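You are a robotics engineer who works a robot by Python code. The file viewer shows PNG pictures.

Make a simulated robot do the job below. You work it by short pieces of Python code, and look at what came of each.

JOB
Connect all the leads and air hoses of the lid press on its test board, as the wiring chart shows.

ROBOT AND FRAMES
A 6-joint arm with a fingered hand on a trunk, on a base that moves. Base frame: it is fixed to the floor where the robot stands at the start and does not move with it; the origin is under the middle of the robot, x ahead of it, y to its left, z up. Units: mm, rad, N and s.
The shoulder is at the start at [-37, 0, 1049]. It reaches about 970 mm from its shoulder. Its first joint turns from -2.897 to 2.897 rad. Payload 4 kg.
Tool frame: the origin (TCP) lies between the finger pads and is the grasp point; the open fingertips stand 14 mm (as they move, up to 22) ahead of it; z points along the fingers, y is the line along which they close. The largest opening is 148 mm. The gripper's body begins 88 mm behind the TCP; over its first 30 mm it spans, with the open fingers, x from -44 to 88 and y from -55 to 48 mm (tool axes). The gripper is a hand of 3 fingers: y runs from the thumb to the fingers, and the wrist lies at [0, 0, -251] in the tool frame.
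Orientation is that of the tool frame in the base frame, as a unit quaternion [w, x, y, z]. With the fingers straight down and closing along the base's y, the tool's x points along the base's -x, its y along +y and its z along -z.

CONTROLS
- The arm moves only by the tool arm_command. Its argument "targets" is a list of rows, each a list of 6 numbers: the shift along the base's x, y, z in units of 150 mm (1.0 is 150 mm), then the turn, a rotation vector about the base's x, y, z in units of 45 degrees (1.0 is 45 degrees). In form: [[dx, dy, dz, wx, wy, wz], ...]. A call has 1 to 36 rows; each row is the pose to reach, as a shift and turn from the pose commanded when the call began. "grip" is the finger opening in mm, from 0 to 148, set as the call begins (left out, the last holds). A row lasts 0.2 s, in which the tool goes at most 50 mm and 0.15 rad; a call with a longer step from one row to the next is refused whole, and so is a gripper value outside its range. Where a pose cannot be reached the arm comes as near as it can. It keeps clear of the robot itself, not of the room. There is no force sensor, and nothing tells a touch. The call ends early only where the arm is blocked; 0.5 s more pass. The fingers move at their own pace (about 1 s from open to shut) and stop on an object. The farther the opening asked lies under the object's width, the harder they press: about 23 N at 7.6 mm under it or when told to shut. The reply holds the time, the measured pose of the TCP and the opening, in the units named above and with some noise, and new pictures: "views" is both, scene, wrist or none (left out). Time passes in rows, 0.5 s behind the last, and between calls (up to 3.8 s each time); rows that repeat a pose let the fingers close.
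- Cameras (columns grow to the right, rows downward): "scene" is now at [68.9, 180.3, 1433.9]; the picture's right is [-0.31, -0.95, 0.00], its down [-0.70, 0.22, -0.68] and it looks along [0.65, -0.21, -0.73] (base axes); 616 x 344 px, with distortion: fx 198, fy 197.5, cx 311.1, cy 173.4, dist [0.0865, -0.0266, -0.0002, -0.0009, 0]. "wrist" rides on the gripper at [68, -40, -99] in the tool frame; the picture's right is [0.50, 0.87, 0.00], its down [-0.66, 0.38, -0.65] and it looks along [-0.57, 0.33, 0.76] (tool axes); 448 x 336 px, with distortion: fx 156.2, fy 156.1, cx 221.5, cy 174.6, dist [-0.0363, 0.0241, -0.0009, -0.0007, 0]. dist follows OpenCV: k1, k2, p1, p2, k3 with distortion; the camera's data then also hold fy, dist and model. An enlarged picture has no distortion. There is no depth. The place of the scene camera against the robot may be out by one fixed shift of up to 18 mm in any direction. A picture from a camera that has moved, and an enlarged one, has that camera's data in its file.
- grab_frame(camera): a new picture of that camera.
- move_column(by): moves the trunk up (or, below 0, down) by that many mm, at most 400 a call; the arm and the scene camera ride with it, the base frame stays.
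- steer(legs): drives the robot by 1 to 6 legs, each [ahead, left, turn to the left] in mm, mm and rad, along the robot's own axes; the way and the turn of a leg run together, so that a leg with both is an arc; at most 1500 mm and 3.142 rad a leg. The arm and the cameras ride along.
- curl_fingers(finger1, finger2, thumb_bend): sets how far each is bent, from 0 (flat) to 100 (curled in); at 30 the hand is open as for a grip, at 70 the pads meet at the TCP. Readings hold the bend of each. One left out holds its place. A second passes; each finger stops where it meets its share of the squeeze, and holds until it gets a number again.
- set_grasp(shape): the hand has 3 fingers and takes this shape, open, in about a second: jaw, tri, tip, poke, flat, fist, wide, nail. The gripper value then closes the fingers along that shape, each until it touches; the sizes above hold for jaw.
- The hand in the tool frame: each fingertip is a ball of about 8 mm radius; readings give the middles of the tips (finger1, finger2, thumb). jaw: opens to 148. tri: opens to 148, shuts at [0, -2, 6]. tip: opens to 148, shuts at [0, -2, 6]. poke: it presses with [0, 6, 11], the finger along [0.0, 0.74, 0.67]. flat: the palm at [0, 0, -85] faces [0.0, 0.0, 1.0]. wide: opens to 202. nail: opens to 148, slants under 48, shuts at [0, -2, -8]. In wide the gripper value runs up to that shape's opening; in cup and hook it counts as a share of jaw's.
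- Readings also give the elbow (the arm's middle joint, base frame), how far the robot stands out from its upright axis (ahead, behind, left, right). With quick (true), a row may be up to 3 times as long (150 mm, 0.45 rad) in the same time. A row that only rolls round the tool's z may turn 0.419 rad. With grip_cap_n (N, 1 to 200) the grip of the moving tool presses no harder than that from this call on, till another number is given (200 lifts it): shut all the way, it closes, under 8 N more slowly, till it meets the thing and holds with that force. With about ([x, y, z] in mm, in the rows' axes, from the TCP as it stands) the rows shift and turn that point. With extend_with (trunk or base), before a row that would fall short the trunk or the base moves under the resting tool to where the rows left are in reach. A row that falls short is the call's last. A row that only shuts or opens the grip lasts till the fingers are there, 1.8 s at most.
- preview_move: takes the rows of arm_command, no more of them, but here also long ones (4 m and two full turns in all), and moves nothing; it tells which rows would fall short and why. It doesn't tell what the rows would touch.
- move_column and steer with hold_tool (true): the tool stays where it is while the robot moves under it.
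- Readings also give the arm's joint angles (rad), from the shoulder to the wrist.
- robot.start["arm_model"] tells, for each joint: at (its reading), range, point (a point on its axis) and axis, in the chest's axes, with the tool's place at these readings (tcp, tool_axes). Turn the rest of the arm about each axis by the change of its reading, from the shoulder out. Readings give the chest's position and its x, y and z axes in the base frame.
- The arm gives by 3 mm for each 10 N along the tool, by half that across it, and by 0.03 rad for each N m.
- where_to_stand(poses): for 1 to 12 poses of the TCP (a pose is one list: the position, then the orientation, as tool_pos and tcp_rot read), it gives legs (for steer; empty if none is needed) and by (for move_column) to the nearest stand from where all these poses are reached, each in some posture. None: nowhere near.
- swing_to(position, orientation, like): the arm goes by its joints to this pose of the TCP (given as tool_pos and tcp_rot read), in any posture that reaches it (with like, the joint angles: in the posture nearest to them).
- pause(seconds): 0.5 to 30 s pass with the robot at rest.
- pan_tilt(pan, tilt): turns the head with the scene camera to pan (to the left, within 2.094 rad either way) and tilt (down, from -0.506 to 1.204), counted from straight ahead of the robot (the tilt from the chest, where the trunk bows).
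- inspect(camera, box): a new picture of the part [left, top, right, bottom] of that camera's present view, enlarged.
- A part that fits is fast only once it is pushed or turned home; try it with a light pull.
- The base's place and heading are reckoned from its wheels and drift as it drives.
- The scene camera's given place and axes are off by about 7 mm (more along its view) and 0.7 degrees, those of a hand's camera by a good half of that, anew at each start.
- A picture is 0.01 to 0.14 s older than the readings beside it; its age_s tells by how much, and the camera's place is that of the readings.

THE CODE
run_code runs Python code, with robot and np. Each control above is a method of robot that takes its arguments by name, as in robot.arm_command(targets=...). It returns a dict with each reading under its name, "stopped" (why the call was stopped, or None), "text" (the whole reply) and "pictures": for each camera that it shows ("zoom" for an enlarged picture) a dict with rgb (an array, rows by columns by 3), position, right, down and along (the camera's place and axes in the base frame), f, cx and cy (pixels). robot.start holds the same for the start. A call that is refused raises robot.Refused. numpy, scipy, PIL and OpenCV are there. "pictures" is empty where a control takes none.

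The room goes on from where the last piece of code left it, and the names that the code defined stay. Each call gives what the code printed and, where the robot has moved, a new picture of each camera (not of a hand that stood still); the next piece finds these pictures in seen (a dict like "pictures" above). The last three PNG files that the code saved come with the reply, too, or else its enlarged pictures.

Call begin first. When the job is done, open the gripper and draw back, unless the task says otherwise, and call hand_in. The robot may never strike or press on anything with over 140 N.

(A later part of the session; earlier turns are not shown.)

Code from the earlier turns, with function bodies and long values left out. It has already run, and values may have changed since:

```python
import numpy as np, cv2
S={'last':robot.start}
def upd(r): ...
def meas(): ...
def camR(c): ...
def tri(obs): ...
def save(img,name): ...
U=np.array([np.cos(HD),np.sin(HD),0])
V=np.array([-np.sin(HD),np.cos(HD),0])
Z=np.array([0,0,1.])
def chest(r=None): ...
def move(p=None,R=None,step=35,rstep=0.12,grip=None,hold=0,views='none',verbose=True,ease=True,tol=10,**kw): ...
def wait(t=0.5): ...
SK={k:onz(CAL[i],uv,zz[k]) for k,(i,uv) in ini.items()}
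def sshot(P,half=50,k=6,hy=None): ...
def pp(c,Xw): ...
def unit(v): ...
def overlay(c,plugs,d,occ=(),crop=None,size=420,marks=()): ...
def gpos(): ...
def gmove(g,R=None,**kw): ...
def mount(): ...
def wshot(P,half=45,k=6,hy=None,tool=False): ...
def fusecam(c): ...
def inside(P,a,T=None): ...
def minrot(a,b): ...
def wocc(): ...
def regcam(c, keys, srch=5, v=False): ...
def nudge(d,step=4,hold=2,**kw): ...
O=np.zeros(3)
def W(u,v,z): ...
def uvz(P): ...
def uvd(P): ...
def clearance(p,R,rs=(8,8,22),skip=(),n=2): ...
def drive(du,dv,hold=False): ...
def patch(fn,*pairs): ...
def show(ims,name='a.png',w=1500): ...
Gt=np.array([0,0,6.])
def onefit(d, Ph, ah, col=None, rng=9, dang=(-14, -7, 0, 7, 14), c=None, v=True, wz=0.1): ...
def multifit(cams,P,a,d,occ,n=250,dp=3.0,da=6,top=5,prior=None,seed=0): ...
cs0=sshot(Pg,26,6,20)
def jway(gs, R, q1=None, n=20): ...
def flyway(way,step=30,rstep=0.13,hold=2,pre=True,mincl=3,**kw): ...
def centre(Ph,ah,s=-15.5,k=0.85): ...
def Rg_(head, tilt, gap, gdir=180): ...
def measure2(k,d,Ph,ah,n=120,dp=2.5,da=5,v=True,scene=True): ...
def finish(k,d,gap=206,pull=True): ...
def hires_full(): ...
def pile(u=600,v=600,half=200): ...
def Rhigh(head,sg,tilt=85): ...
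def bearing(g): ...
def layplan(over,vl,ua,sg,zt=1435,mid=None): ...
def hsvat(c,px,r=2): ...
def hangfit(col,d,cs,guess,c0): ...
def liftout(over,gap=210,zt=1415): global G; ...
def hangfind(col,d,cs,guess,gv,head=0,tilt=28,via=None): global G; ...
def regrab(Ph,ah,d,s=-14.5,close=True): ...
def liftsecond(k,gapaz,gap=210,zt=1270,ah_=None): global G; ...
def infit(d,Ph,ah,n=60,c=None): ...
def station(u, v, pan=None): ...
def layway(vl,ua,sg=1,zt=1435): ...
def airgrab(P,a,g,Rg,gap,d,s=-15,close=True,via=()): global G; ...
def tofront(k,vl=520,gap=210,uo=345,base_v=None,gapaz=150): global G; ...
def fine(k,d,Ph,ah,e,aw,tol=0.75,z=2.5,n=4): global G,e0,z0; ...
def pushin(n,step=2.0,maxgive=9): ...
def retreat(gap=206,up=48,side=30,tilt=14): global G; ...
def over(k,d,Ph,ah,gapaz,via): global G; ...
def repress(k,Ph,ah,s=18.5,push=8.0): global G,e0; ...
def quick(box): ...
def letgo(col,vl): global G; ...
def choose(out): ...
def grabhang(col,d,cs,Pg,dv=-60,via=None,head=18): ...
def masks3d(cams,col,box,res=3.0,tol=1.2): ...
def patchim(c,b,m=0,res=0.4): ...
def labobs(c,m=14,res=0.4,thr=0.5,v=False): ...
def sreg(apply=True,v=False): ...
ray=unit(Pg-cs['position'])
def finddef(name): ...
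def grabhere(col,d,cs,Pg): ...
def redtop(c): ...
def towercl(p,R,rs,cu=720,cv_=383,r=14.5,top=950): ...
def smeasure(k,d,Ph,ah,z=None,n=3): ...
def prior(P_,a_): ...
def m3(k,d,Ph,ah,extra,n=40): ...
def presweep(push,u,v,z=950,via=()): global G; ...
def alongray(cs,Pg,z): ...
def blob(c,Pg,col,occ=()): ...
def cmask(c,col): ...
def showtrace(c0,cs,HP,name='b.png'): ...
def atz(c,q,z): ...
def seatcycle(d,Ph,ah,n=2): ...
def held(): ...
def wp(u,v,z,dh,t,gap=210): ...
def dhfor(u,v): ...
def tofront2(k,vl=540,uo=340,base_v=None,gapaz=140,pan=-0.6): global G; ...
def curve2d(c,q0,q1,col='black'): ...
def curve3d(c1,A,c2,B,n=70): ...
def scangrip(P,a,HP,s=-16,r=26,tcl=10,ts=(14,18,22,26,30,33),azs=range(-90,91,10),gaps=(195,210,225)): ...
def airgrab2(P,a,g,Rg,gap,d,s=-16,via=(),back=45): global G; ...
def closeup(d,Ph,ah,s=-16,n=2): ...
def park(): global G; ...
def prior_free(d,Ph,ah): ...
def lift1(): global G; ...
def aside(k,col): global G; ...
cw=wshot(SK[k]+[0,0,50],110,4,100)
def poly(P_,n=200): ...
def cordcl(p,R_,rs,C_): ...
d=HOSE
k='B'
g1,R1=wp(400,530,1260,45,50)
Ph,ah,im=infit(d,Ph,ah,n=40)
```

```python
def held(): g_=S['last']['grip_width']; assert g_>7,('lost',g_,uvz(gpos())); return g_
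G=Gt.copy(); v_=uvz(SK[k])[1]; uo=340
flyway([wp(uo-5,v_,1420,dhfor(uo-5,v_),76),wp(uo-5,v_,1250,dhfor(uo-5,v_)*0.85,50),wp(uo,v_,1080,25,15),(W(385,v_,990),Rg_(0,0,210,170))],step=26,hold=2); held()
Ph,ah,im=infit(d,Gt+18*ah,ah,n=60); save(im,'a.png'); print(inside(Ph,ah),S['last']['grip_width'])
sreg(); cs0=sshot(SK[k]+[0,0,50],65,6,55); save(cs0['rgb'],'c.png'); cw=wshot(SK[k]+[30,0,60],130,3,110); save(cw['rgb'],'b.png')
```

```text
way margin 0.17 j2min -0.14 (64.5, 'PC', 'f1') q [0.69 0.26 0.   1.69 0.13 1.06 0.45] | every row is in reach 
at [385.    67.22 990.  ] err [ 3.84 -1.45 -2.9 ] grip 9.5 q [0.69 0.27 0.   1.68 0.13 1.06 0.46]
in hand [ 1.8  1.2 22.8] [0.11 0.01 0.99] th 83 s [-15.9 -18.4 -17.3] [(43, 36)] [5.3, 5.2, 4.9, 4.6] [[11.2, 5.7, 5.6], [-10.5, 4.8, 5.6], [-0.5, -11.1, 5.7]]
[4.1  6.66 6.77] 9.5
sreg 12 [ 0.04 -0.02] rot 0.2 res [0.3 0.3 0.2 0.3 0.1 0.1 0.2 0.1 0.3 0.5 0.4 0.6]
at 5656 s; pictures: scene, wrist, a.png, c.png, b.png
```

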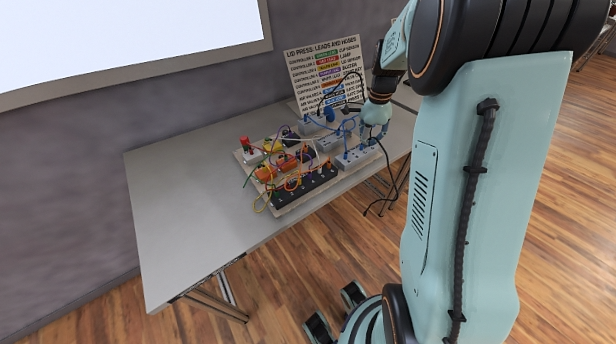

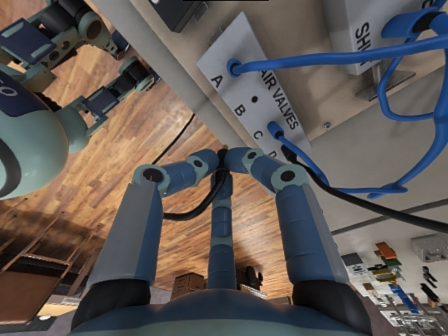

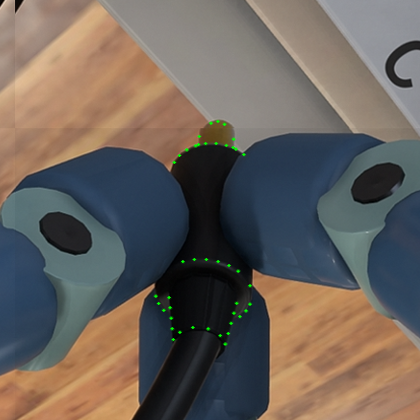

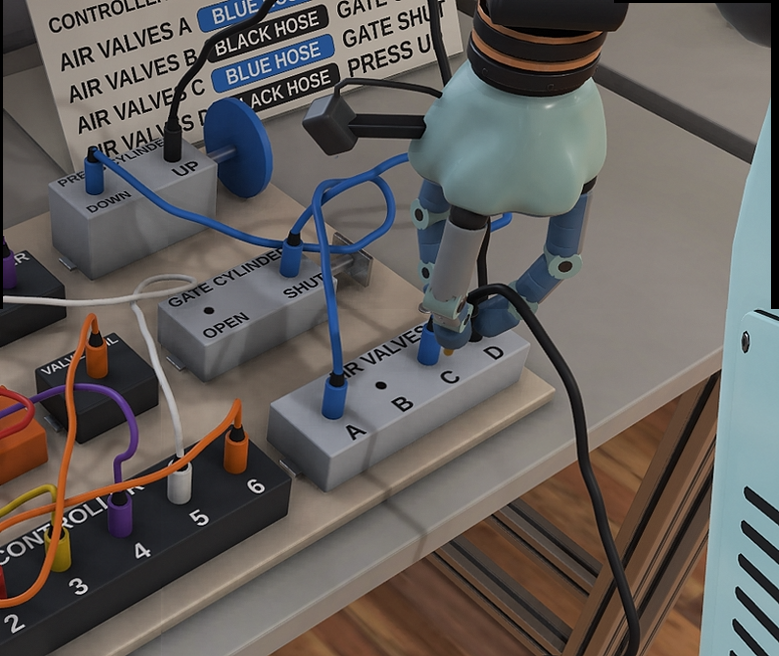

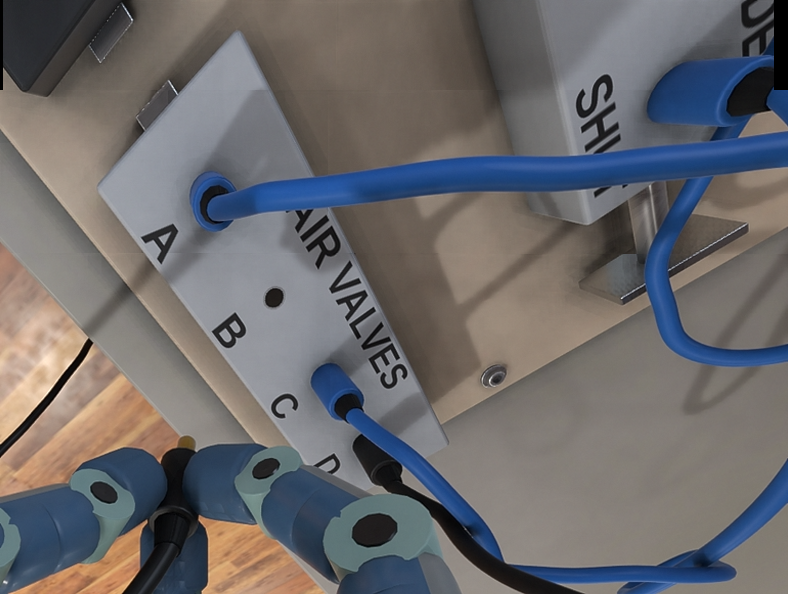

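```python
G=Gt.copy(); R1=Rg_(0,0,210,181); R1=minrot(R1@ah,-Z)@R1
flyway(jway([W(378,67,990)],R1,n=8),step=20,hold=0,verbose=False); held()
for i in range(3):
    dv=45-uvz(chest()[0])[1]
    if abs(dv)>15: drive(0,dv,hold=True)
upd(robot.pan_tilt(pan=-0.2,tilt=0.85)); sreg(); held()
Ph,ah,im=infit(d,Ph,ah,n=40)
G=Ph+d['Lp']*ah; Ri=minrot(S['R']@ah,-Z)@S['R']; T=np.array(S['last']['fingertips']); print('seat clearance',clearance(SK[k]-Ri@Ph,Ri,np.hypot(T[:,0],T[:,1]),n=3))
flyway([(W(385,67,918),Ri),(SK[k]+[0,0,12]-3*U,Ri),(SK[k]+[0,0,9]-3*U,Ri)],step=10,hold=3); held()
Ph,ah,e,aw,im=measure2(k,d,Ph,ah,n=70); save(im,'a.png')
cs=sshot(SK[k]+[0,0,50],65,6,55); save(cs['rgb'],'b.png')
```

```text
way margin 0.88 j2min 0.26 (64.5, 'PC', 'f1') q [0.64 0.27 0.   1.66 0.   1.11 0.37] | every row is in reach 
None ['robot x, y, heading: [30.9, 18.8, -0.241]']
chest [ -48.62   42.33 1058.5 ] tool [381.23  63.34 995.  ]
sreg 9 [ 0.69 -5.28] rot 1.3 res [0.3 0.2 0.4 0.2 0.3 0.2 0.5 0.8 0.8]
in hand [ 1.5  1.5 23.6] [0.1  0.04 0.99] th 84 s [-18.  -19.  -18.4] [(38, 32)] [4.4, 4.4, 4.4, 3.3] [[10.1, 6.4, 4.4], [-10.5, 4.8, 5.6], [-0.5, -11.1, 5.7]]
seat clearance [(4.9, 'PA', 'f3'), (6.8, 'PC', 'f2'), (9.3, 'valves', 'f1')]
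way margin 0.58 j2min 0.08 (14.6, 'PA', 'f3') q [-0.08  0.25  0.    1.81 -0.04  1.01  1.11] | every row is in reach 
at [436.    67.22 909.47] err [ 0.42 -0.63 -0.2 ] grip 9.7 q [-0.09  0.25  0.    1.81 -0.04  1.02  1.11]
TIP [-1.59 -1.84  9.14] axis [ 0.02 -0.04 -1.  ] [(31, 22), (23, 10)] sc [5.6, 5.5, 5.5, 5.0] alt tips [[-1.3, -1.0, 9.7], [-1.3, -1.4, 9.5]] s -18.3
at 5696 s; pictures: scene, wrist, a.png, b.png
```

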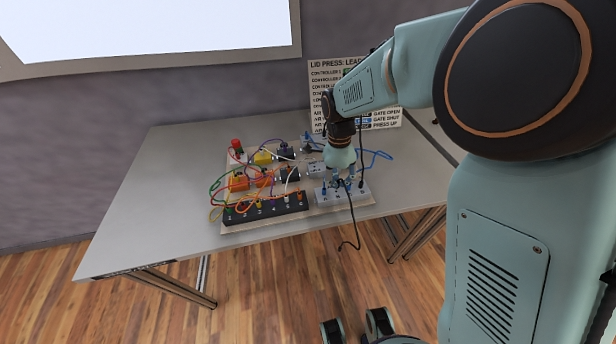

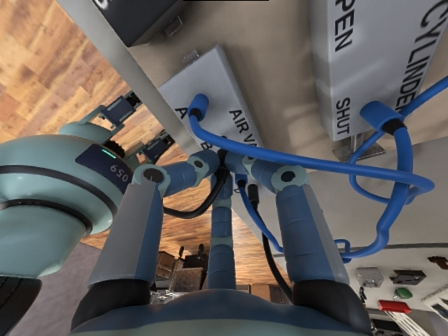

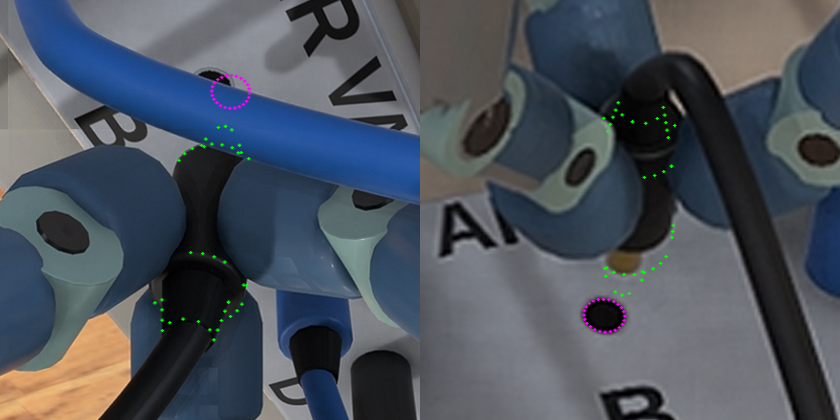

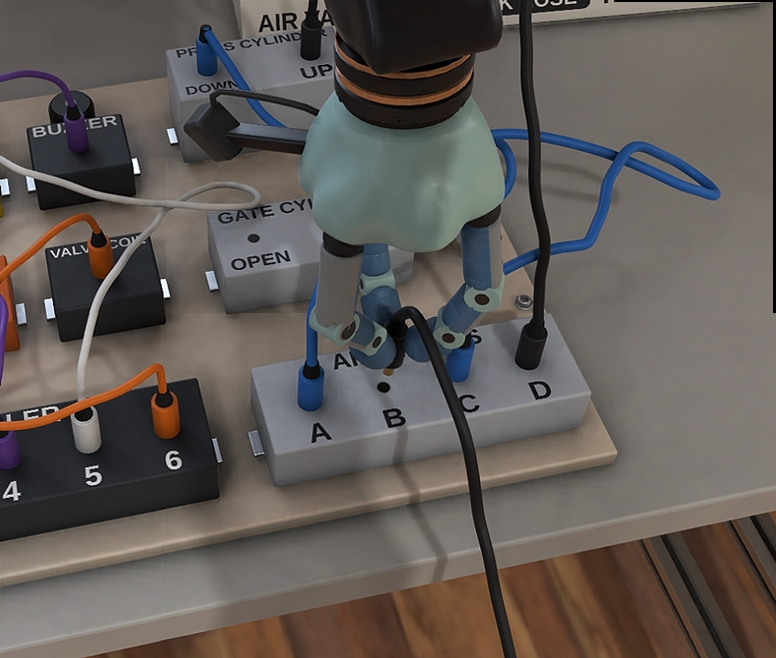

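```python
def arcreg(c,k,col='blue',srch=6):
    m=cv2.dilate(cmask(c,col),np.ones((7,7),np.uint8)); g_=cv2.GaussianBlur(c['rgb'].mean(2).astype(np.float32),(0,0),1.0); th=np.linspace(0,2*np.pi,48,endpoint=False); E=np.outer(np.cos(th),U)+np.outer(np.sin(th),V); best=(-1e9,)
    for du in np.arange(-srch,srch+.01,0.25):
        for dv in np.arange(-srch,srch+.01,0.25):
            C=SK[k]+du*U+dv*V; qi=pp(c,C+2.65*E); qo=pp(c,C+3.5*E); ii=qi.round().astype(int); io=qo.round().astype(int)
            if min(ii.min(),io.min())<0 or max(ii[:,1].max(),io[:,1].max())>=m.shape[0] or max(ii[:,0].max(),io[:,0].max())>=m.shape[1]: continue
            ok=(m[ii[:,1],ii[:,0]]==0)&(m[io[:,1],io[:,0]]==0)&(g_[ii[:,1],ii[:,0]]<45)
            s_=((g_[io[:,1],io[:,0]]-g_[ii[:,1],ii[:,0]])*ok).sum()
            if s_>best[0]: best=(s_,du,dv,int(ok.sum()))
    return best
def blueocc(c,col='blue',depth=55,st=14):
    m=cmask(c,col); out=[]
    for y in range(0,m.shape[0],st):
        for x in range(0,m.shape[1],st):
            if m[y,x]: o,r_=ray(c,(x,y)); out.append((o+r_*depth,st*depth/c['f']*1.1))
    return out
def m4(k,d,Ph,ah,dx=None,n=70,dp=3.5,col='blue'):
    pm,Rm=meas(); P=pm+Rm@Ph; a=Rm@ah
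    cw=fusecam(wshot(P-8*a,42,6,44))
    if dx is None:
        b=arcreg(cw,k,col); print('arc',b); dx=-(b[1]*U+b[2]*V)
    cw['position']=cw['position']+dx
    cs=sshot(SK[k]+[0,0,18],42,6,26); cs,is_=regcam(cs,[k],srch=5)
    m=mount(); Rt=camR(cw)@camR(m).T; pt=cw['position']-Rt@m['position']; occ=[(pt+Rt@Rm.T@(o-pm),r_) for o,r_ in wocc()]
    bo=[x for x in blueocc(cw,col) if np.linalg.norm(np.cross(x[0]-cw['position'],unit(P-cw['position'])))<16]; occ+=bo
    P0=pt+Rt@Ph; a0=Rt@ah; T=np.array(S['last']['fingertips']); Tw=pt+T@Rt.T
    def prior(P_,a_):
        D=np.array([np.linalg.norm(np.cross(t-P_,a_)) for t in Tw]); return list((D-D.mean())*0.2)+list((a_-a0)*3)
    res=multifit([cw,cs],P0,a0,d,occ,n=n,dp=dp,da=4,top=4,prior=prior)
    for x in res: print(round(float(x[0]),1),uvd(x[1]+d['Lp']*x[2]-SK[k]).round(1),uvd(x[2]).round(2),x[3],end=' | ')
    x=res[0]; print(is_,(Rt.T@(x[1]-pt)).round(1)); th=np.linspace(0,2*np.pi,24,endpoint=False); circ=SK[k]+(d['Rp']+0.45)*(np.outer(np.cos(th),U)+np.outer(np.sin(th),V))
    return Rt.T@(x[1]-pt),Rt.T@x[2],x[1]+d['Lp']*x[2]-SK[k],x[2],np.hstack([overlay(c,[(x[1],x[2])],d,occ,crop=34,marks=[circ]) for c in (cw,cs)]),dx
Ph2,ah2,e,aw,im,dx=m4(k,d,np.array([1.3,1.5,22.5]),unit(np.array([0.1,0.03,0.99]))); save(im,'a.png')
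```

```text
arc (np.float32(1322.931), np.float64(-2.25), np.float64(2.75), 17)
6.6 [ 1.5 -2.3  9.6] [ 0.01  0.01 -1.  ] [(25, 17), (41, 30)] | 6.5 [ 1.5 -2.2  9.6] [ 0.01  0.01 -1.  ] [(25, 20), (38, 30)] | 6.5 [ 1.5 -2.3  9.7] [ 0.01  0.01 -1.  ] [(26, 20), (38, 27)] | 6.4 [ 1.6 -2.1  9.6] [ 0.01  0.01 -1.  ] [(24, 17), (38, 27)] | ['B', array([ 0.3, -0.6,  0.4])] [ 2.9  0.8 23.2]
at 5704 s; pictures: a.png
```

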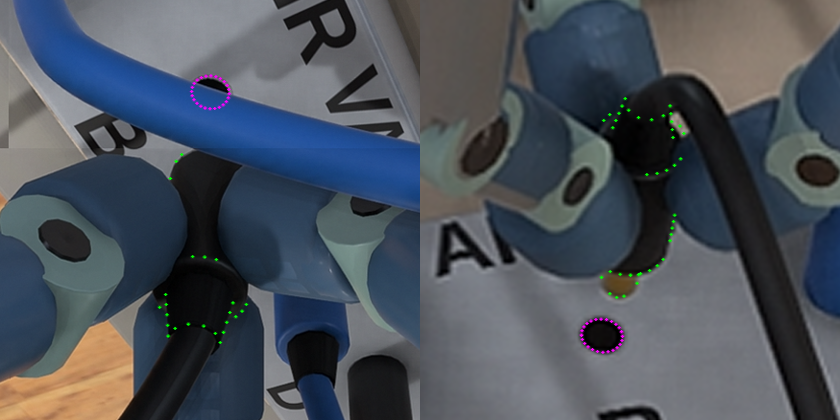

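```python
Ph,ah=Ph2,ah2
nudge(-e*[1,1,1]+[0,0,3.0],step=3,hold=4)
Ph2,ah2,e,aw,im,dx2=m4(k,d,Ph,ah,dp=2,n=40); save(im,'a.png'); print(uvd(dx),uvd(dx2))
```

```text
arc (np.float32(1889.4619), np.float64(-2.25), np.float64(4.0), 25)
6.7 [-0.9 -0.1  1.1] [ 0.01 -0.01 -1.  ] [(20, 17), (36, 25)] | 6.7 [-0.8  0.   1. ] [ 0.01 -0.   -1.  ] [(20, 17), (36, 25)] | 6.6 [-0.7 -0.   0.9] [ 0.02 -0.   -1.  ] [(20, 18), (36, 25)] | 6.3 [-1.1  0.   1.5] [ 0.01 -0.   -1.  ] [(22, 13), (37, 26)] | [] [ 3.7 -0.  22.3]
[ 2.25 -2.75 -0.  ] [ 2.25 -4.   -0.  ]
at 5714 s; pictures: scene, wrist, a.png
```

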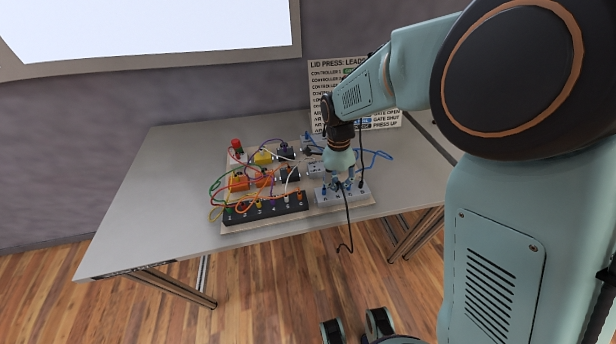

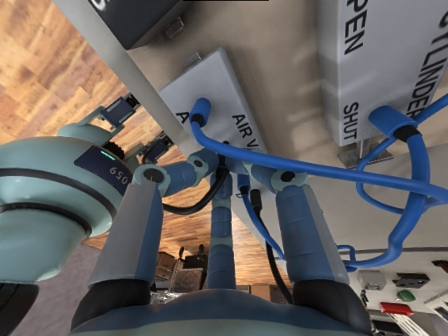

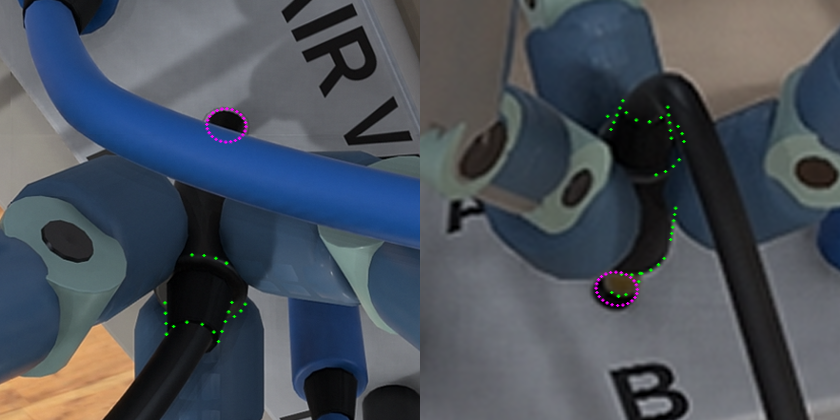

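```python
nudge(2.0*U+0.4*V,step=3,hold=4)
Ph2,ah2,e,aw,im,dx2=m4(k,d,Ph,ah,dp=2,n=40); save(im,'a.png'); print(uvd(dx2))
```

```text
arc (np.float32(1571.0043), np.float64(-1.25), np.float64(2.75), 21)
5.9 [0.1 0.2 2.9] [ 0.    0.01 -1.  ] [(18, 13), (37, 28)] | 5.8 [0.1 0.1 3. ] [ 0.    0.01 -1.  ] [(18, 13), (36, 27)] | 5.7 [ 1.1 -0.5  1.9] [ 0.02 -0.01 -1.  ] [(17, 16), (34, 24)] | 5.5 [ 1.  -1.   1.9] [ 0.01 -0.02 -1.  ] [(17, 17), (37, 25)] | [] [ 2.4 -0.3 22.7]
[ 1.25 -2.75 -0.  ]
at 5715 s; pictures: scene, wrist, a.png
```

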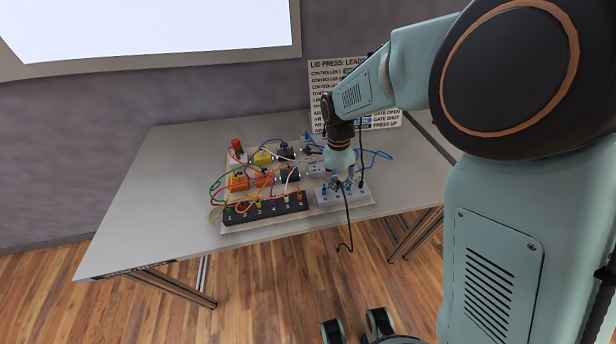

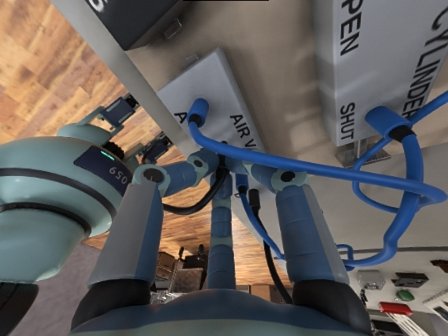

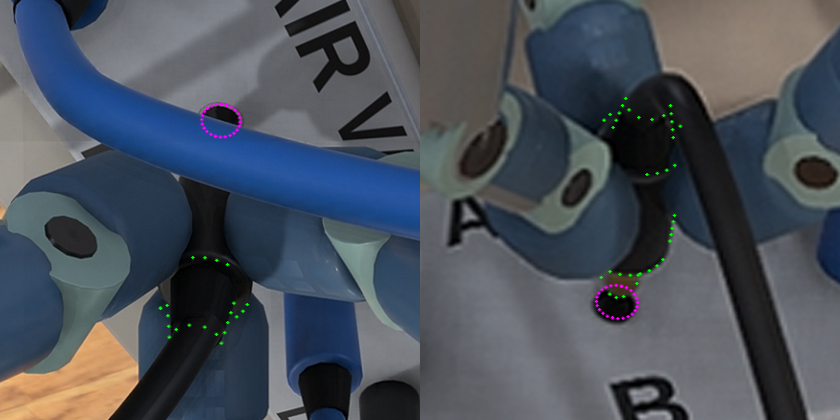

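```python
nudge(-0.3*U+0.4*V,hold=2); ms=[meas()[0]]
for j in range(2): wait(0.5); ms.append(meas()[0])
pm=np.mean(ms,0); e0=pm-S['p']; z0=pm[2]-2.9
ok=pushin(15,2.0,7.5)
c=sshot(SK[k]+[0,0,18],42,6,26); save(c['rgb'],'a.png')
```

```text
depth/give -2.0/1.1 0.4/0.7 2.2/0.9 3.0/2.1 6.4/0.7 6.9/2.2 7.7/3.4 9.9/3.2 10.4/4.7 12.8/4.3 13.8/5.3 14.2/6.9 14.9/8.2 side [-1.2  1.5] [[10.0, 5.9, 5.0], [-11.2, 6.3, 4.8], [-0.5, -11.1, 5.7]]
at 5732 s; pictures: scene, wrist, a.png
```

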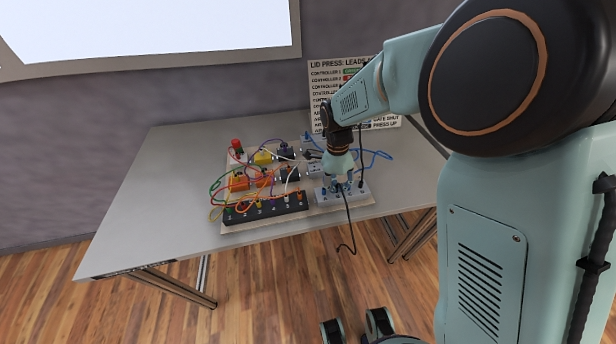

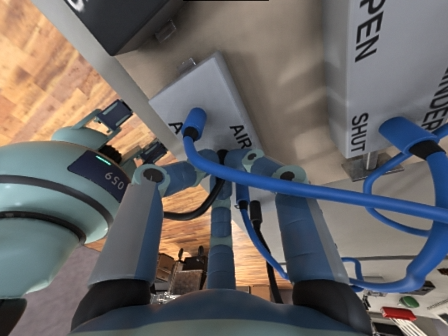

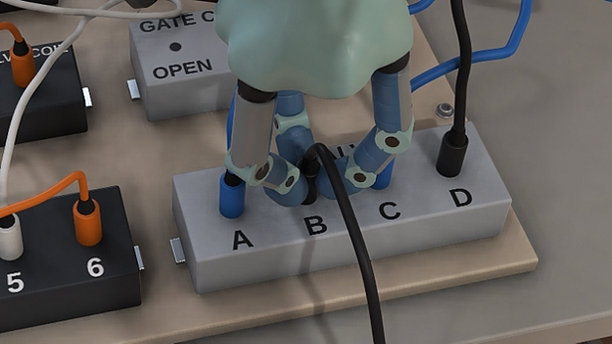

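```python
repress(k,Ph,ah,s=18.5,push=6)
patch(finish,("def finish(k,d,gap=206,pull=True):","def finish(k,d,gap=206,pull=True,side=30):"),("retreat(gap)","retreat(gap,side=side)"))
im=finish(k,d,gap=210,side=0); save(im,'a.png')
c=sshot(W(430,60,880),80,4,85); save(c['rgb'],'b.png')
```

```text
repress [[9.0, 5.1, 5.0], [-11.0, 7.0, 6.0], [0.0, -12.3, 6.1]] -0.1/2.1 0.5/3.5 1.6/4.4 1.9/6.1
relaxed 0.7 pulled 2.0 pressed -0.5 [[8.9, 5.8, 4.2], [-11.0, 7.0, 6.0], [0.0, -12.3, 6.1]]
way margin 0.66 j2min 0.15 (-0.7, 'PB', 'f2') q [-0.08  0.15  0.    1.88 -0.02  0.94  1.09] | 
way margin 0.73 j2min 0.08 (51.5, 'PA', 'f3') q [-0.09  0.08  0.    1.79 -0.02  1.1   1.09] | 
seat B shoulder over top -0.5 [(73, 57)] ['open', array([ 0.2, -0.4,  0.3])]
at 5756 s; pictures: scene, wrist, a.png, b.png
```

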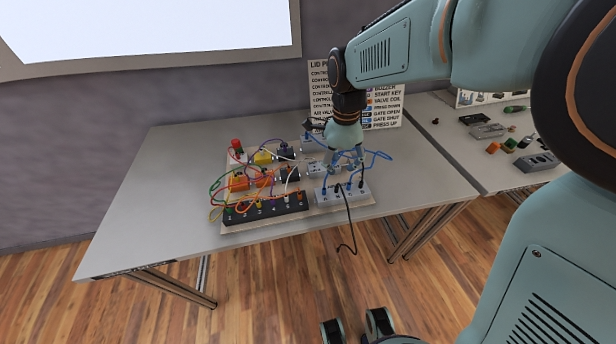

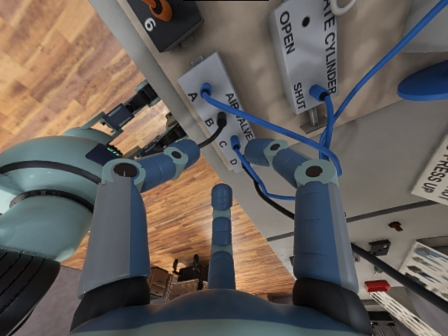

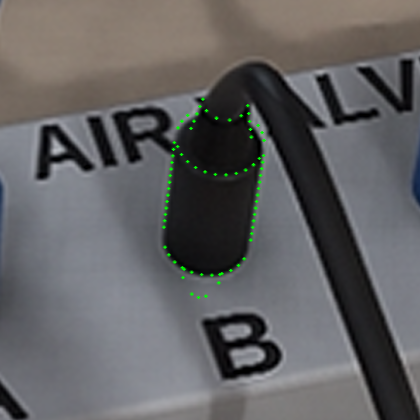

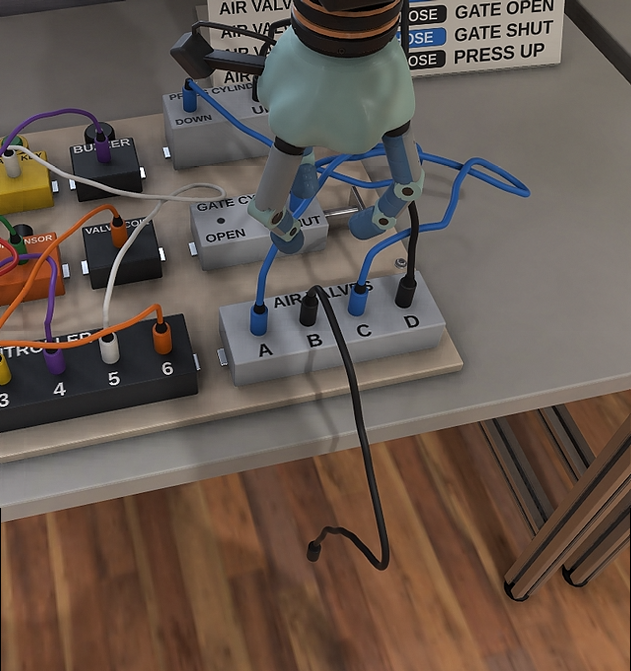

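```python
G=Gt.copy(); nudge([0,0,110],step=30,hold=0)
gmove(W(430,110,1140),step=30,hold=0,verbose=False)
cA=sshot(W(340,55,700),50,6,62); save(cA['rgb'],'a.png'); OA=(O.copy(),U.copy(),V.copy())
station(-60,400,-0.6)
cB=sshot(W(340,55,700),50,6,62); save(cB['rgb'],'b.png')
```

```text
sreg 10 [-1.83  8.68] rot -0.2 res [0.2 0.3 0.1 0.2 0.2 0.2 0.1 0.3 0.4 0.5]
chest [ -48.74  397.25 1058.5 ]
at 5765 s; pictures: scene, wrist, a.png, b.png
```

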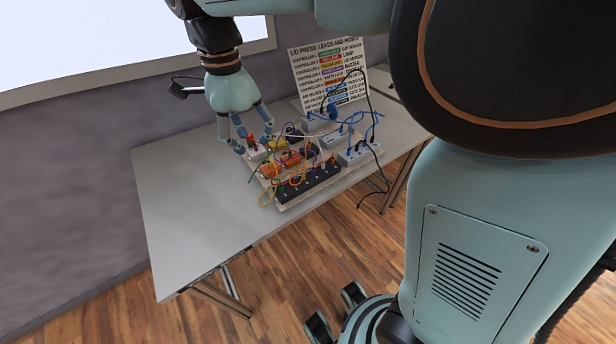

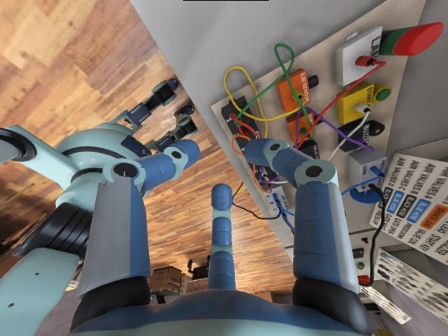

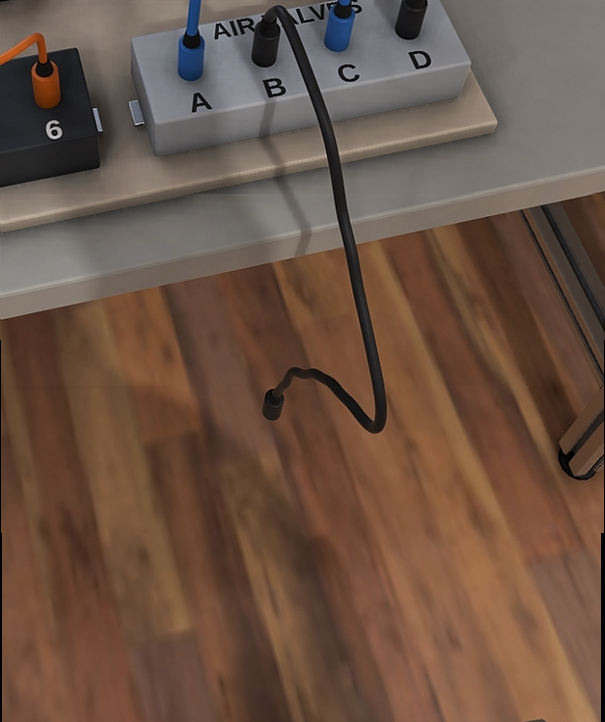

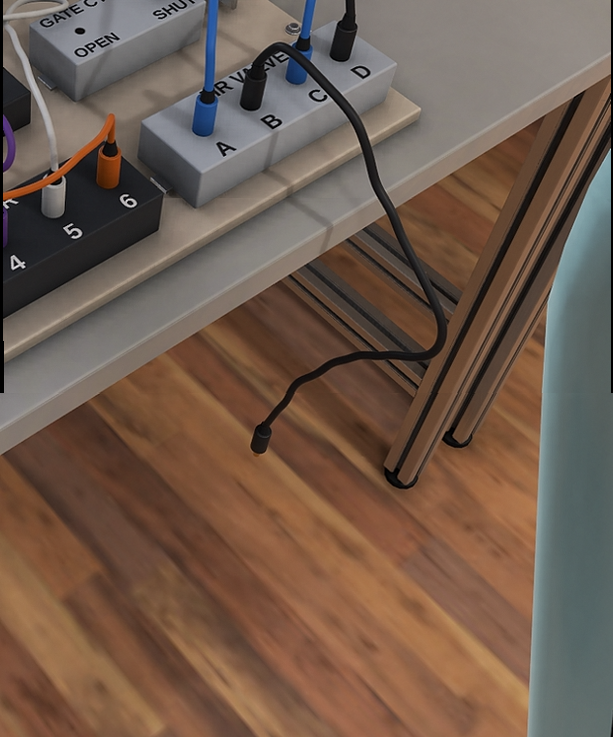

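```python
def reframe(c,F):
    # camera taken under the old table frame F -> present frame
    M_=np.array([U,V,Z]).T@np.array([F[1],F[2],Z]); c=dict(c); c['position']=O+M_@(np.array(c['position'])-F[0])
    for n_ in ('right','down','along'): c[n_]=M_@np.array(c[n_])
    return c
cA2=reframe(cA,OA)
M,e_=tri([(cA2,(273,406)),(cB,(260,441))]); print(uvz(M),e_)
A=curve2d(cA2,(277,391),(280,12)); B_=curve2d(cB,(266,424),(275,47)); HPs=curve3d(cA2,A,cB,B_)
print([uvz(x).round(0).astype(int).tolist() for x in HPs[::2]]); showtrace(cA2,cB,HPs[::2])
```

```text
[364.7   54.57 566.75] [0.34, 0.34]
[[365, 53, 593], [348, 60, 667], [341, 55, 689], [323, 56, 730], [307, 55, 755], [293, 54, 770], [277, 55, 788], [265, 54, 805], [264, 54, 825], [268, 55, 836], [273, 55, 842], [280, 56, 849], [285, 58, 856], [291, 58, 861], [298, 58, 864], [303, 58, 870], [309, 58, 875], [314, 57, 879], [320, 58, 885], [326, 60, 893], [332, 60, 898], [337, 60, 903], [342, 60, 909], [346, 61, 918], [351, 61, 924], [355, 62, 931], [361, 64, 938], [367, 65, 943], [373, 65, 946], [381, 65, 948], [389, 65, 951], [397, 66, 954], [404, 67, 957], [413, 66, 958], [429, 63, 949]]
at 5765 s; pictures: b.png
```

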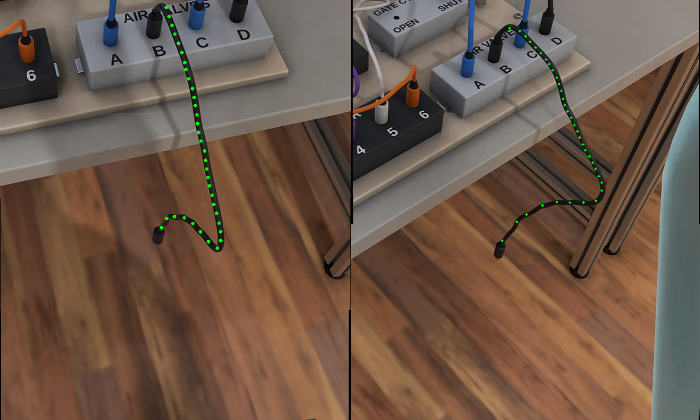

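```python
G=Gt.copy(); move(grip=37,hold=0,verbose=False,grip_cap_n=200)
flyway(jway([W(370,200,1150),W(300,-30,1100),W(280,-90,1040)],Rg_(-30,18,210,110)),step=35,hold=0,verbose=False)
flyway(jway([W(265,-90,900),W(270,-65,740),W(322,-12,630)],Rg_(50,32,206,0)),step=30,hold=3,verbose=False)
c0=fusecam(hires_full()); cs=sshot(W(340,55,700),50,6,62)
P,a,HP,im=hangfit('black',d,cs,M,c0); save(im,'a.png'); showtrace(c0,cs,HP)
o=c0['rgb'].copy()
for q in pp(c0,HPs[:16]): cv2.circle(o,(int(q[0]),int(q[1])),3,(0,255,0),-1)
save(o,'c.png')
```

```text
way margin 0.60 j2min -0.09 (170.4, 'PD', 'f3') q [1.15 0.29 0.   1.61 0.43 0.94 1.43] | every row is in reach 
way margin 0.88 j2min 0.31 (35.6, 'table', 'f3') q [1.04 1.18 0.   1.36 0.86 0.96 1.64] | every row is in reach 
rough [365.3   52.99 568.72] [0.73, 0.73] [6.4, 6.6]
blobs [6.8, 6.6] [365.37  51.99 566.76] [1.32, 1.32]
air [364.38  53.6  555.98] [ 0.01 -0.02 -1.  ] pitch 89 [0.4, 0.4] [(57, 49), (74, 52)]
[361.  61. 604.] 2.9 | [359.  60. 618.] 3.3 | [355.  59. 631.] 4.7 | [352.  58. 645.] 4.7 | [351.  57. 658.] 5.2 | [348.  58. 672.] 5.5 | [344.  66. 683.] 5.5 | [339.  75. 693.] 5.4 | [335.  82. 704.] 5.5 | [332.  87. 717.] 5.7 | [327.  93. 728.] 5.8 | [323. 100. 740.] 5.5 | [318. 111. 747.] 5.4 | [313. 121. 755.] 5.2 | [310. 126. 768.] 3.6 | [307. 125. 781.] 3.6 |
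at 5775 s; pictures: scene, wrist, a.png, b.png, c.png
```

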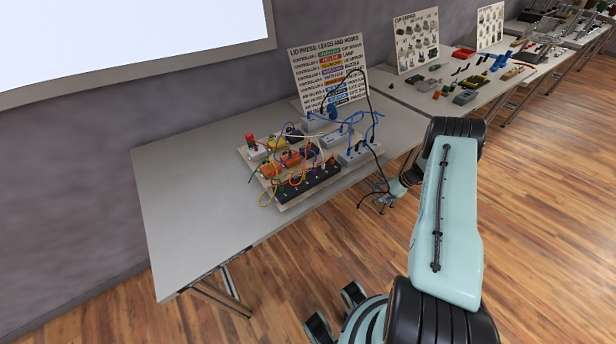

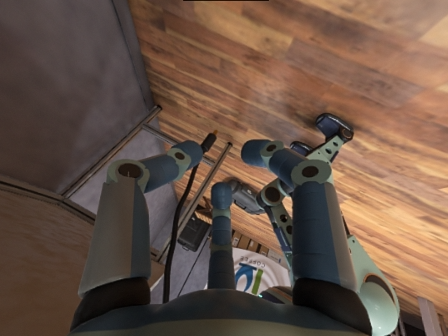

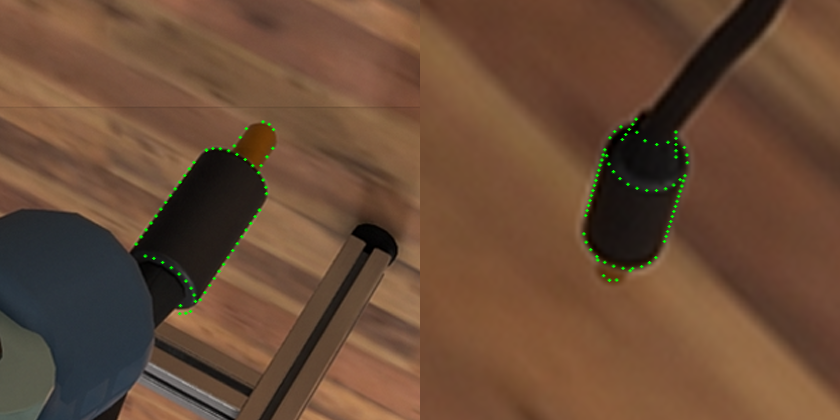

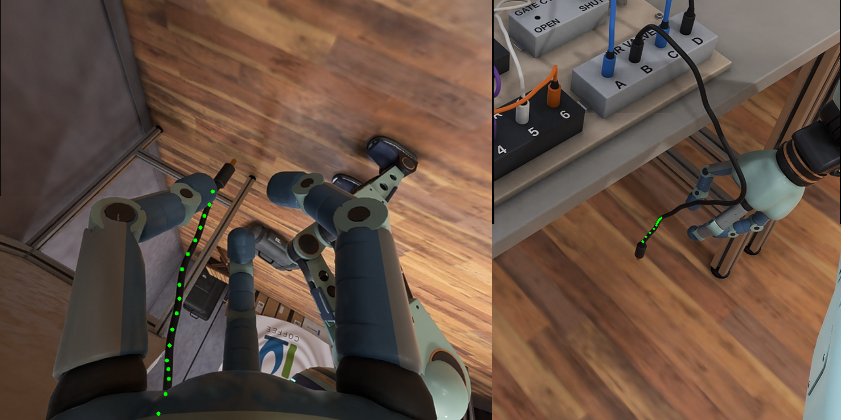

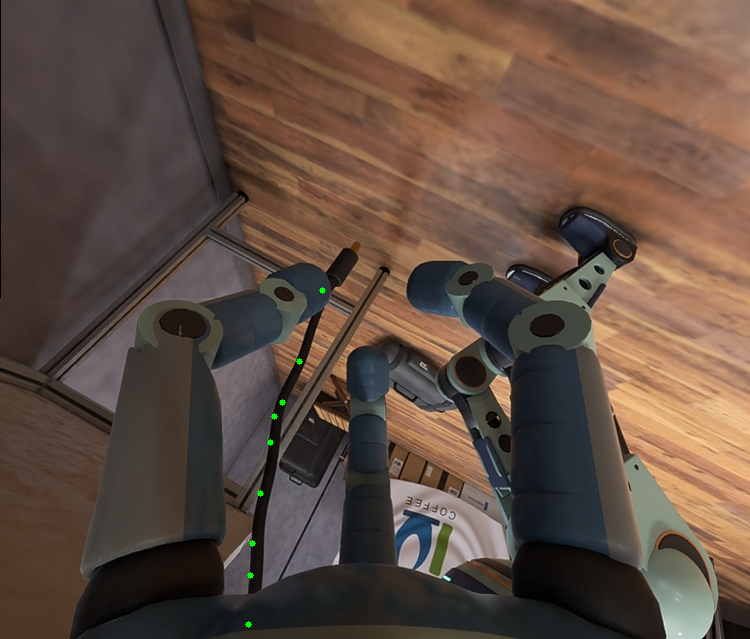

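```python
HP=np.vstack([[P-36*a,W(358,58,622),W(351,57,655)],HPs[2:40]])
g,out=scangrip(P,a,HP,ts=(26,30,33,36,39),azs=range(30,91,10),tcl=8)
```

```text
(26, 40, 'body', -4.5, (19.7, 'table', 'wrist'), 210, array([0.86, 1.17, 0.  , 1.57, 1.19, 0.63, 1.2 ]))
(30, 50, 'body', 7.8, (18.2, 'table', 'wrist'), 210, array([0.89, 1.22, 0.  , 1.46, 1.04, 0.77, 1.19]))
(33, 50, 'f3', 12.3, (27.5, 'table', 'wrist'), 210, array([0.9 , 1.24, 0.  , 1.43, 1.05, 0.83, 1.19]))
(36, 50, 'f3', 14.6, (37.0, 'table', 'wrist'), 195, array([0.92, 1.27, 0.  , 1.4 , 1.06, 0.88, 1.45]))
(39, 50, 'f2', 14.1, (46.6, 'table', 'wrist'), 195, array([0.94, 1.3 , 0.  , 1.36, 1.07, 0.94, 1.45]))
at 5775 s; pictures: none, as the robot has not moved
```

```python
g,out=scangrip(P,a,HP,ts=(35,),azs=(50,55),tcl=8,gaps=(204,)); x=out[0]
Ph,ah,im,ok=airgrab2(P,a,g,x[-1],x[5],d); ims=[im]; print(ok)
if ok: Ph,ah,i2=closeup(d,Ph,ah,n=4); ims+=i2
show(ims)
```

```text
(35, 50, 'f3', 13.1, (33.8, 'table', 'wrist'), 204, array([0.92, 1.26, 0.  , 1.41, 1.06, 0.86, 1.3 ]))
way margin 0.69 j2min 1.19 (51.4, 'table', 'wrist') q [0.97 1.36 0.   1.24 0.98 0.92 1.35] | every row is in reach 
one [ 6.5  8.1 19.8] [0.44 0.36 0.82] th 55 at tips: s -16.8 [-0.9  2.1] [(78, 69)] sc 7.8
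True
[[11.0, 5.3, 5.0], [-11.5, 7.5, 5.0], [-0.4, -9.2, 4.8]]
in hand [ 2.8  5.2 25.9] [0.26 0.12 0.96] th 73 s [-17.9 -23.4 -22.9] [(35, 31)] [4.0, 4.0, 3.1, 2.3] [[11.0, 5.3, 5.0], [-11.5, 7.5, 5.0], [-0.4, -9.2, 4.8]]
in hand [ 2.8  3.8 25.2] [0.21 0.1  0.97] th 77 s [-18.5 -21.7 -21.4] [(34, 28)] [4.0, 4.0, 2.9, 2.0] [[10.2, 5.9, 4.3], [-11.9, 7.0, 5.7], [-0.7, -9.6, 5.3]]
in hand [ 0.5  4.2 27.3] [0.18 0.08 0.98] th 79 s [-19.9 -23.1 -22.7] [(34, 30)] [3.8, 3.7, 2.6, 2.6] [[9.7, 6.6, 5.1], [-10.7, 6.2, 5.7], [0.1, -10.9, 5.4]]
in hand [ 0.9  3.4 26.7] [0.16 0.05 0.99] th 80 s [-19.7 -24.  -21.6] [(35, 32)] [4.0, 3.9, 3.8, 3.3] [[11.5, 5.6, 4.8], [-11.6, 5.5, 4.3], [-0.5, -10.0, 5.6]]
in hand [ 1.1  3.2 25.5] [0.12 0.07 0.99] th 82 s [-18.6 -21.9 -21.3] [(35, 28)] [3.8, 3.7, 3.6, 3.3] [[11.4, 6.5, 5.3], [-11.3, 5.9, 4.7], [0.2, -9.9, 5.0]]
[4.35 7.84 5.59]
at 5808 s; pictures: scene, wrist, a.png
```

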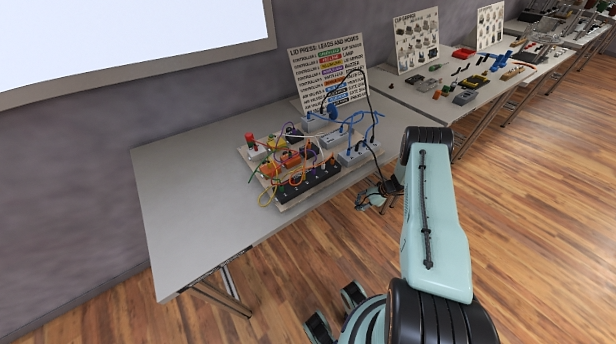

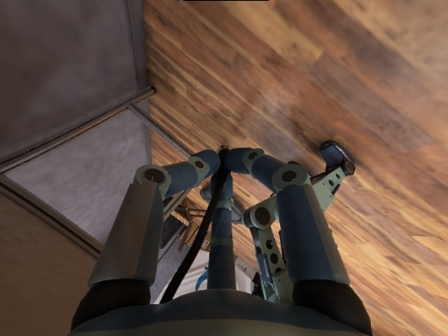

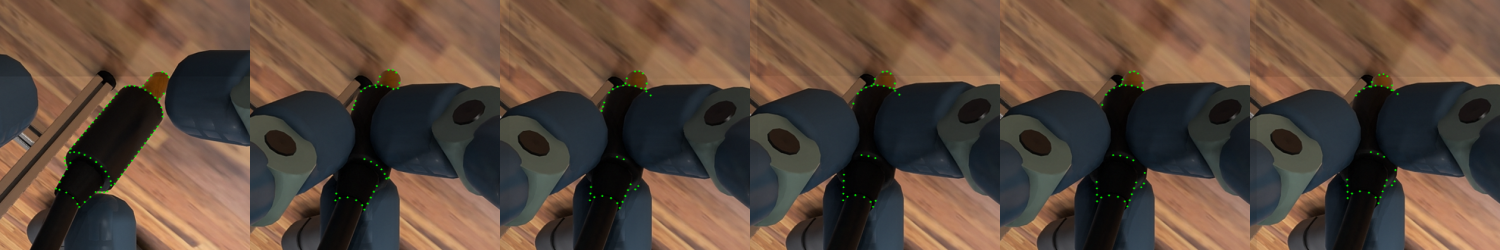

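```python
move(grip=37,hold=6,verbose=False); wait(1.5); pm,Rm=meas(); Ph,ah=Rm.T@(P-pm),Rm.T@a; G=Gt.copy(); ok=False
for i in range(4):
    Ph,ah,im=onefit(d,Ph,ah,rng=8,dang=(-7,0,7)); off=Ph-13*ah-Gt; print(off.round(1))
    if np.linalg.norm(off)<1.8: ok=True; break
    Ph=centre(Ph,ah,-13)
ims=[im]
if ok: Ph,ah,i2=closeup(d,Ph,ah,n=4); ims+=i2
show(ims)
```

```text
one [ 8.1  0.4 14.5] [0.73 0.29 0.62] th 39 at tips: s -13.7 [-1.8 -3.6] [(53, 35)] sc 3.3
[-1.3 -3.4  0.4]
one [-1.2  0.2 15.3] [0.61 0.33 0.72] th 46 at tips: s -13.0 [-9.2 -4.2] [(63, 45)] sc 3.9
[-9.2 -4.1  0. ]
one [ 4.9  2.6 17.3] [0.45 0.4  0.8 ] th 53 at tips: s -14.1 [-1.5 -3. ] [(55, 35)] sc 3.8
[-1.  -2.5  0.9]
one [ 5.1  4.4 13.5] [0.24 0.5  0.83] th 56 at tips: s -9.1 [ 3.  -0.2] [(49, 29)] sc 3.5
[ 2.1 -2.1 -3.3]
at 5826 s; pictures: scene, wrist, a.png
```

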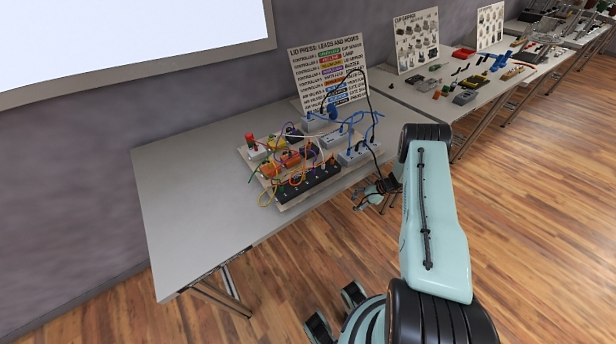

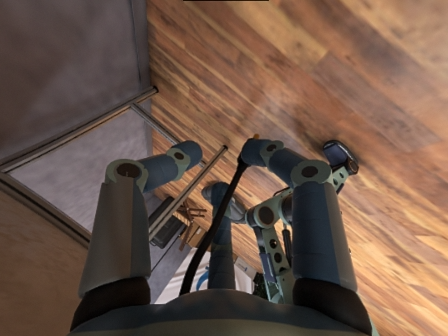

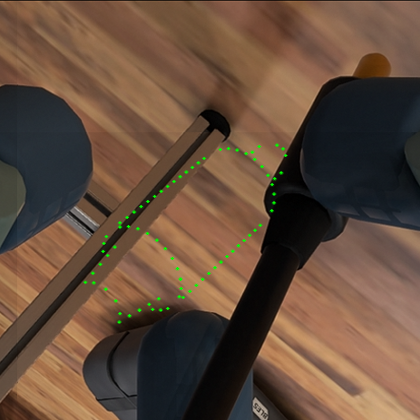

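```python
G=Gt.copy(); gd=S['R']@np.array([np.cos(np.radians(210)),np.sin(np.radians(210)),0]); gmove(gpos()-gd*42-S['R'][:,2]*28,step=8,hold=3,verbose=False); wait(3)
c0=fusecam(hires_full()); cs=sshot(W(340,55,700),50,6,62); save(cs['rgb'],'c.png')
P,a,HP_,im=hangfit('black',d,cs,W(365,55,560),c0); save(im,'a.png'); save(c0['rgb'],'b.png')
```

```text
rough [365.99  50.23 553.65] [1.23, 1.23] [6.5, 6.9]
blobs [6.7, 6.9] [366.01  49.97 553.18] [1.37, 1.37]
air [366.36  50.96 540.38] [ 0.13  0.02 -0.99] pitch 82 [1.13, 1.13] [(62, 58), (75, 47)]
[360.  59. 587.] 5.6 | [358.  69. 597.] 5.6 | [354.  76. 608.] 4.6 | [348.  86. 615.] 4.9 | [343.  92. 627.] 6.4 | [343.  94. 641.] 5.7 | [336.  97. 652.] 3.7 | [335. 106. 663.] 2.1 | [330. 114. 674.] -2.8 | [331. 119. 687.] -2.2 | [324. 126. 696.] 5.0 | [316. 134. 705.] 6.4 | [312. 146. 711.] 6.4 | [309. 159. 714.] -2.8 | [307. 173. 716.] -2.8 | [305. 186. 719.] -2.8 |
at 5831 s; pictures: scene, wrist, c.png, a.png, b.png
```

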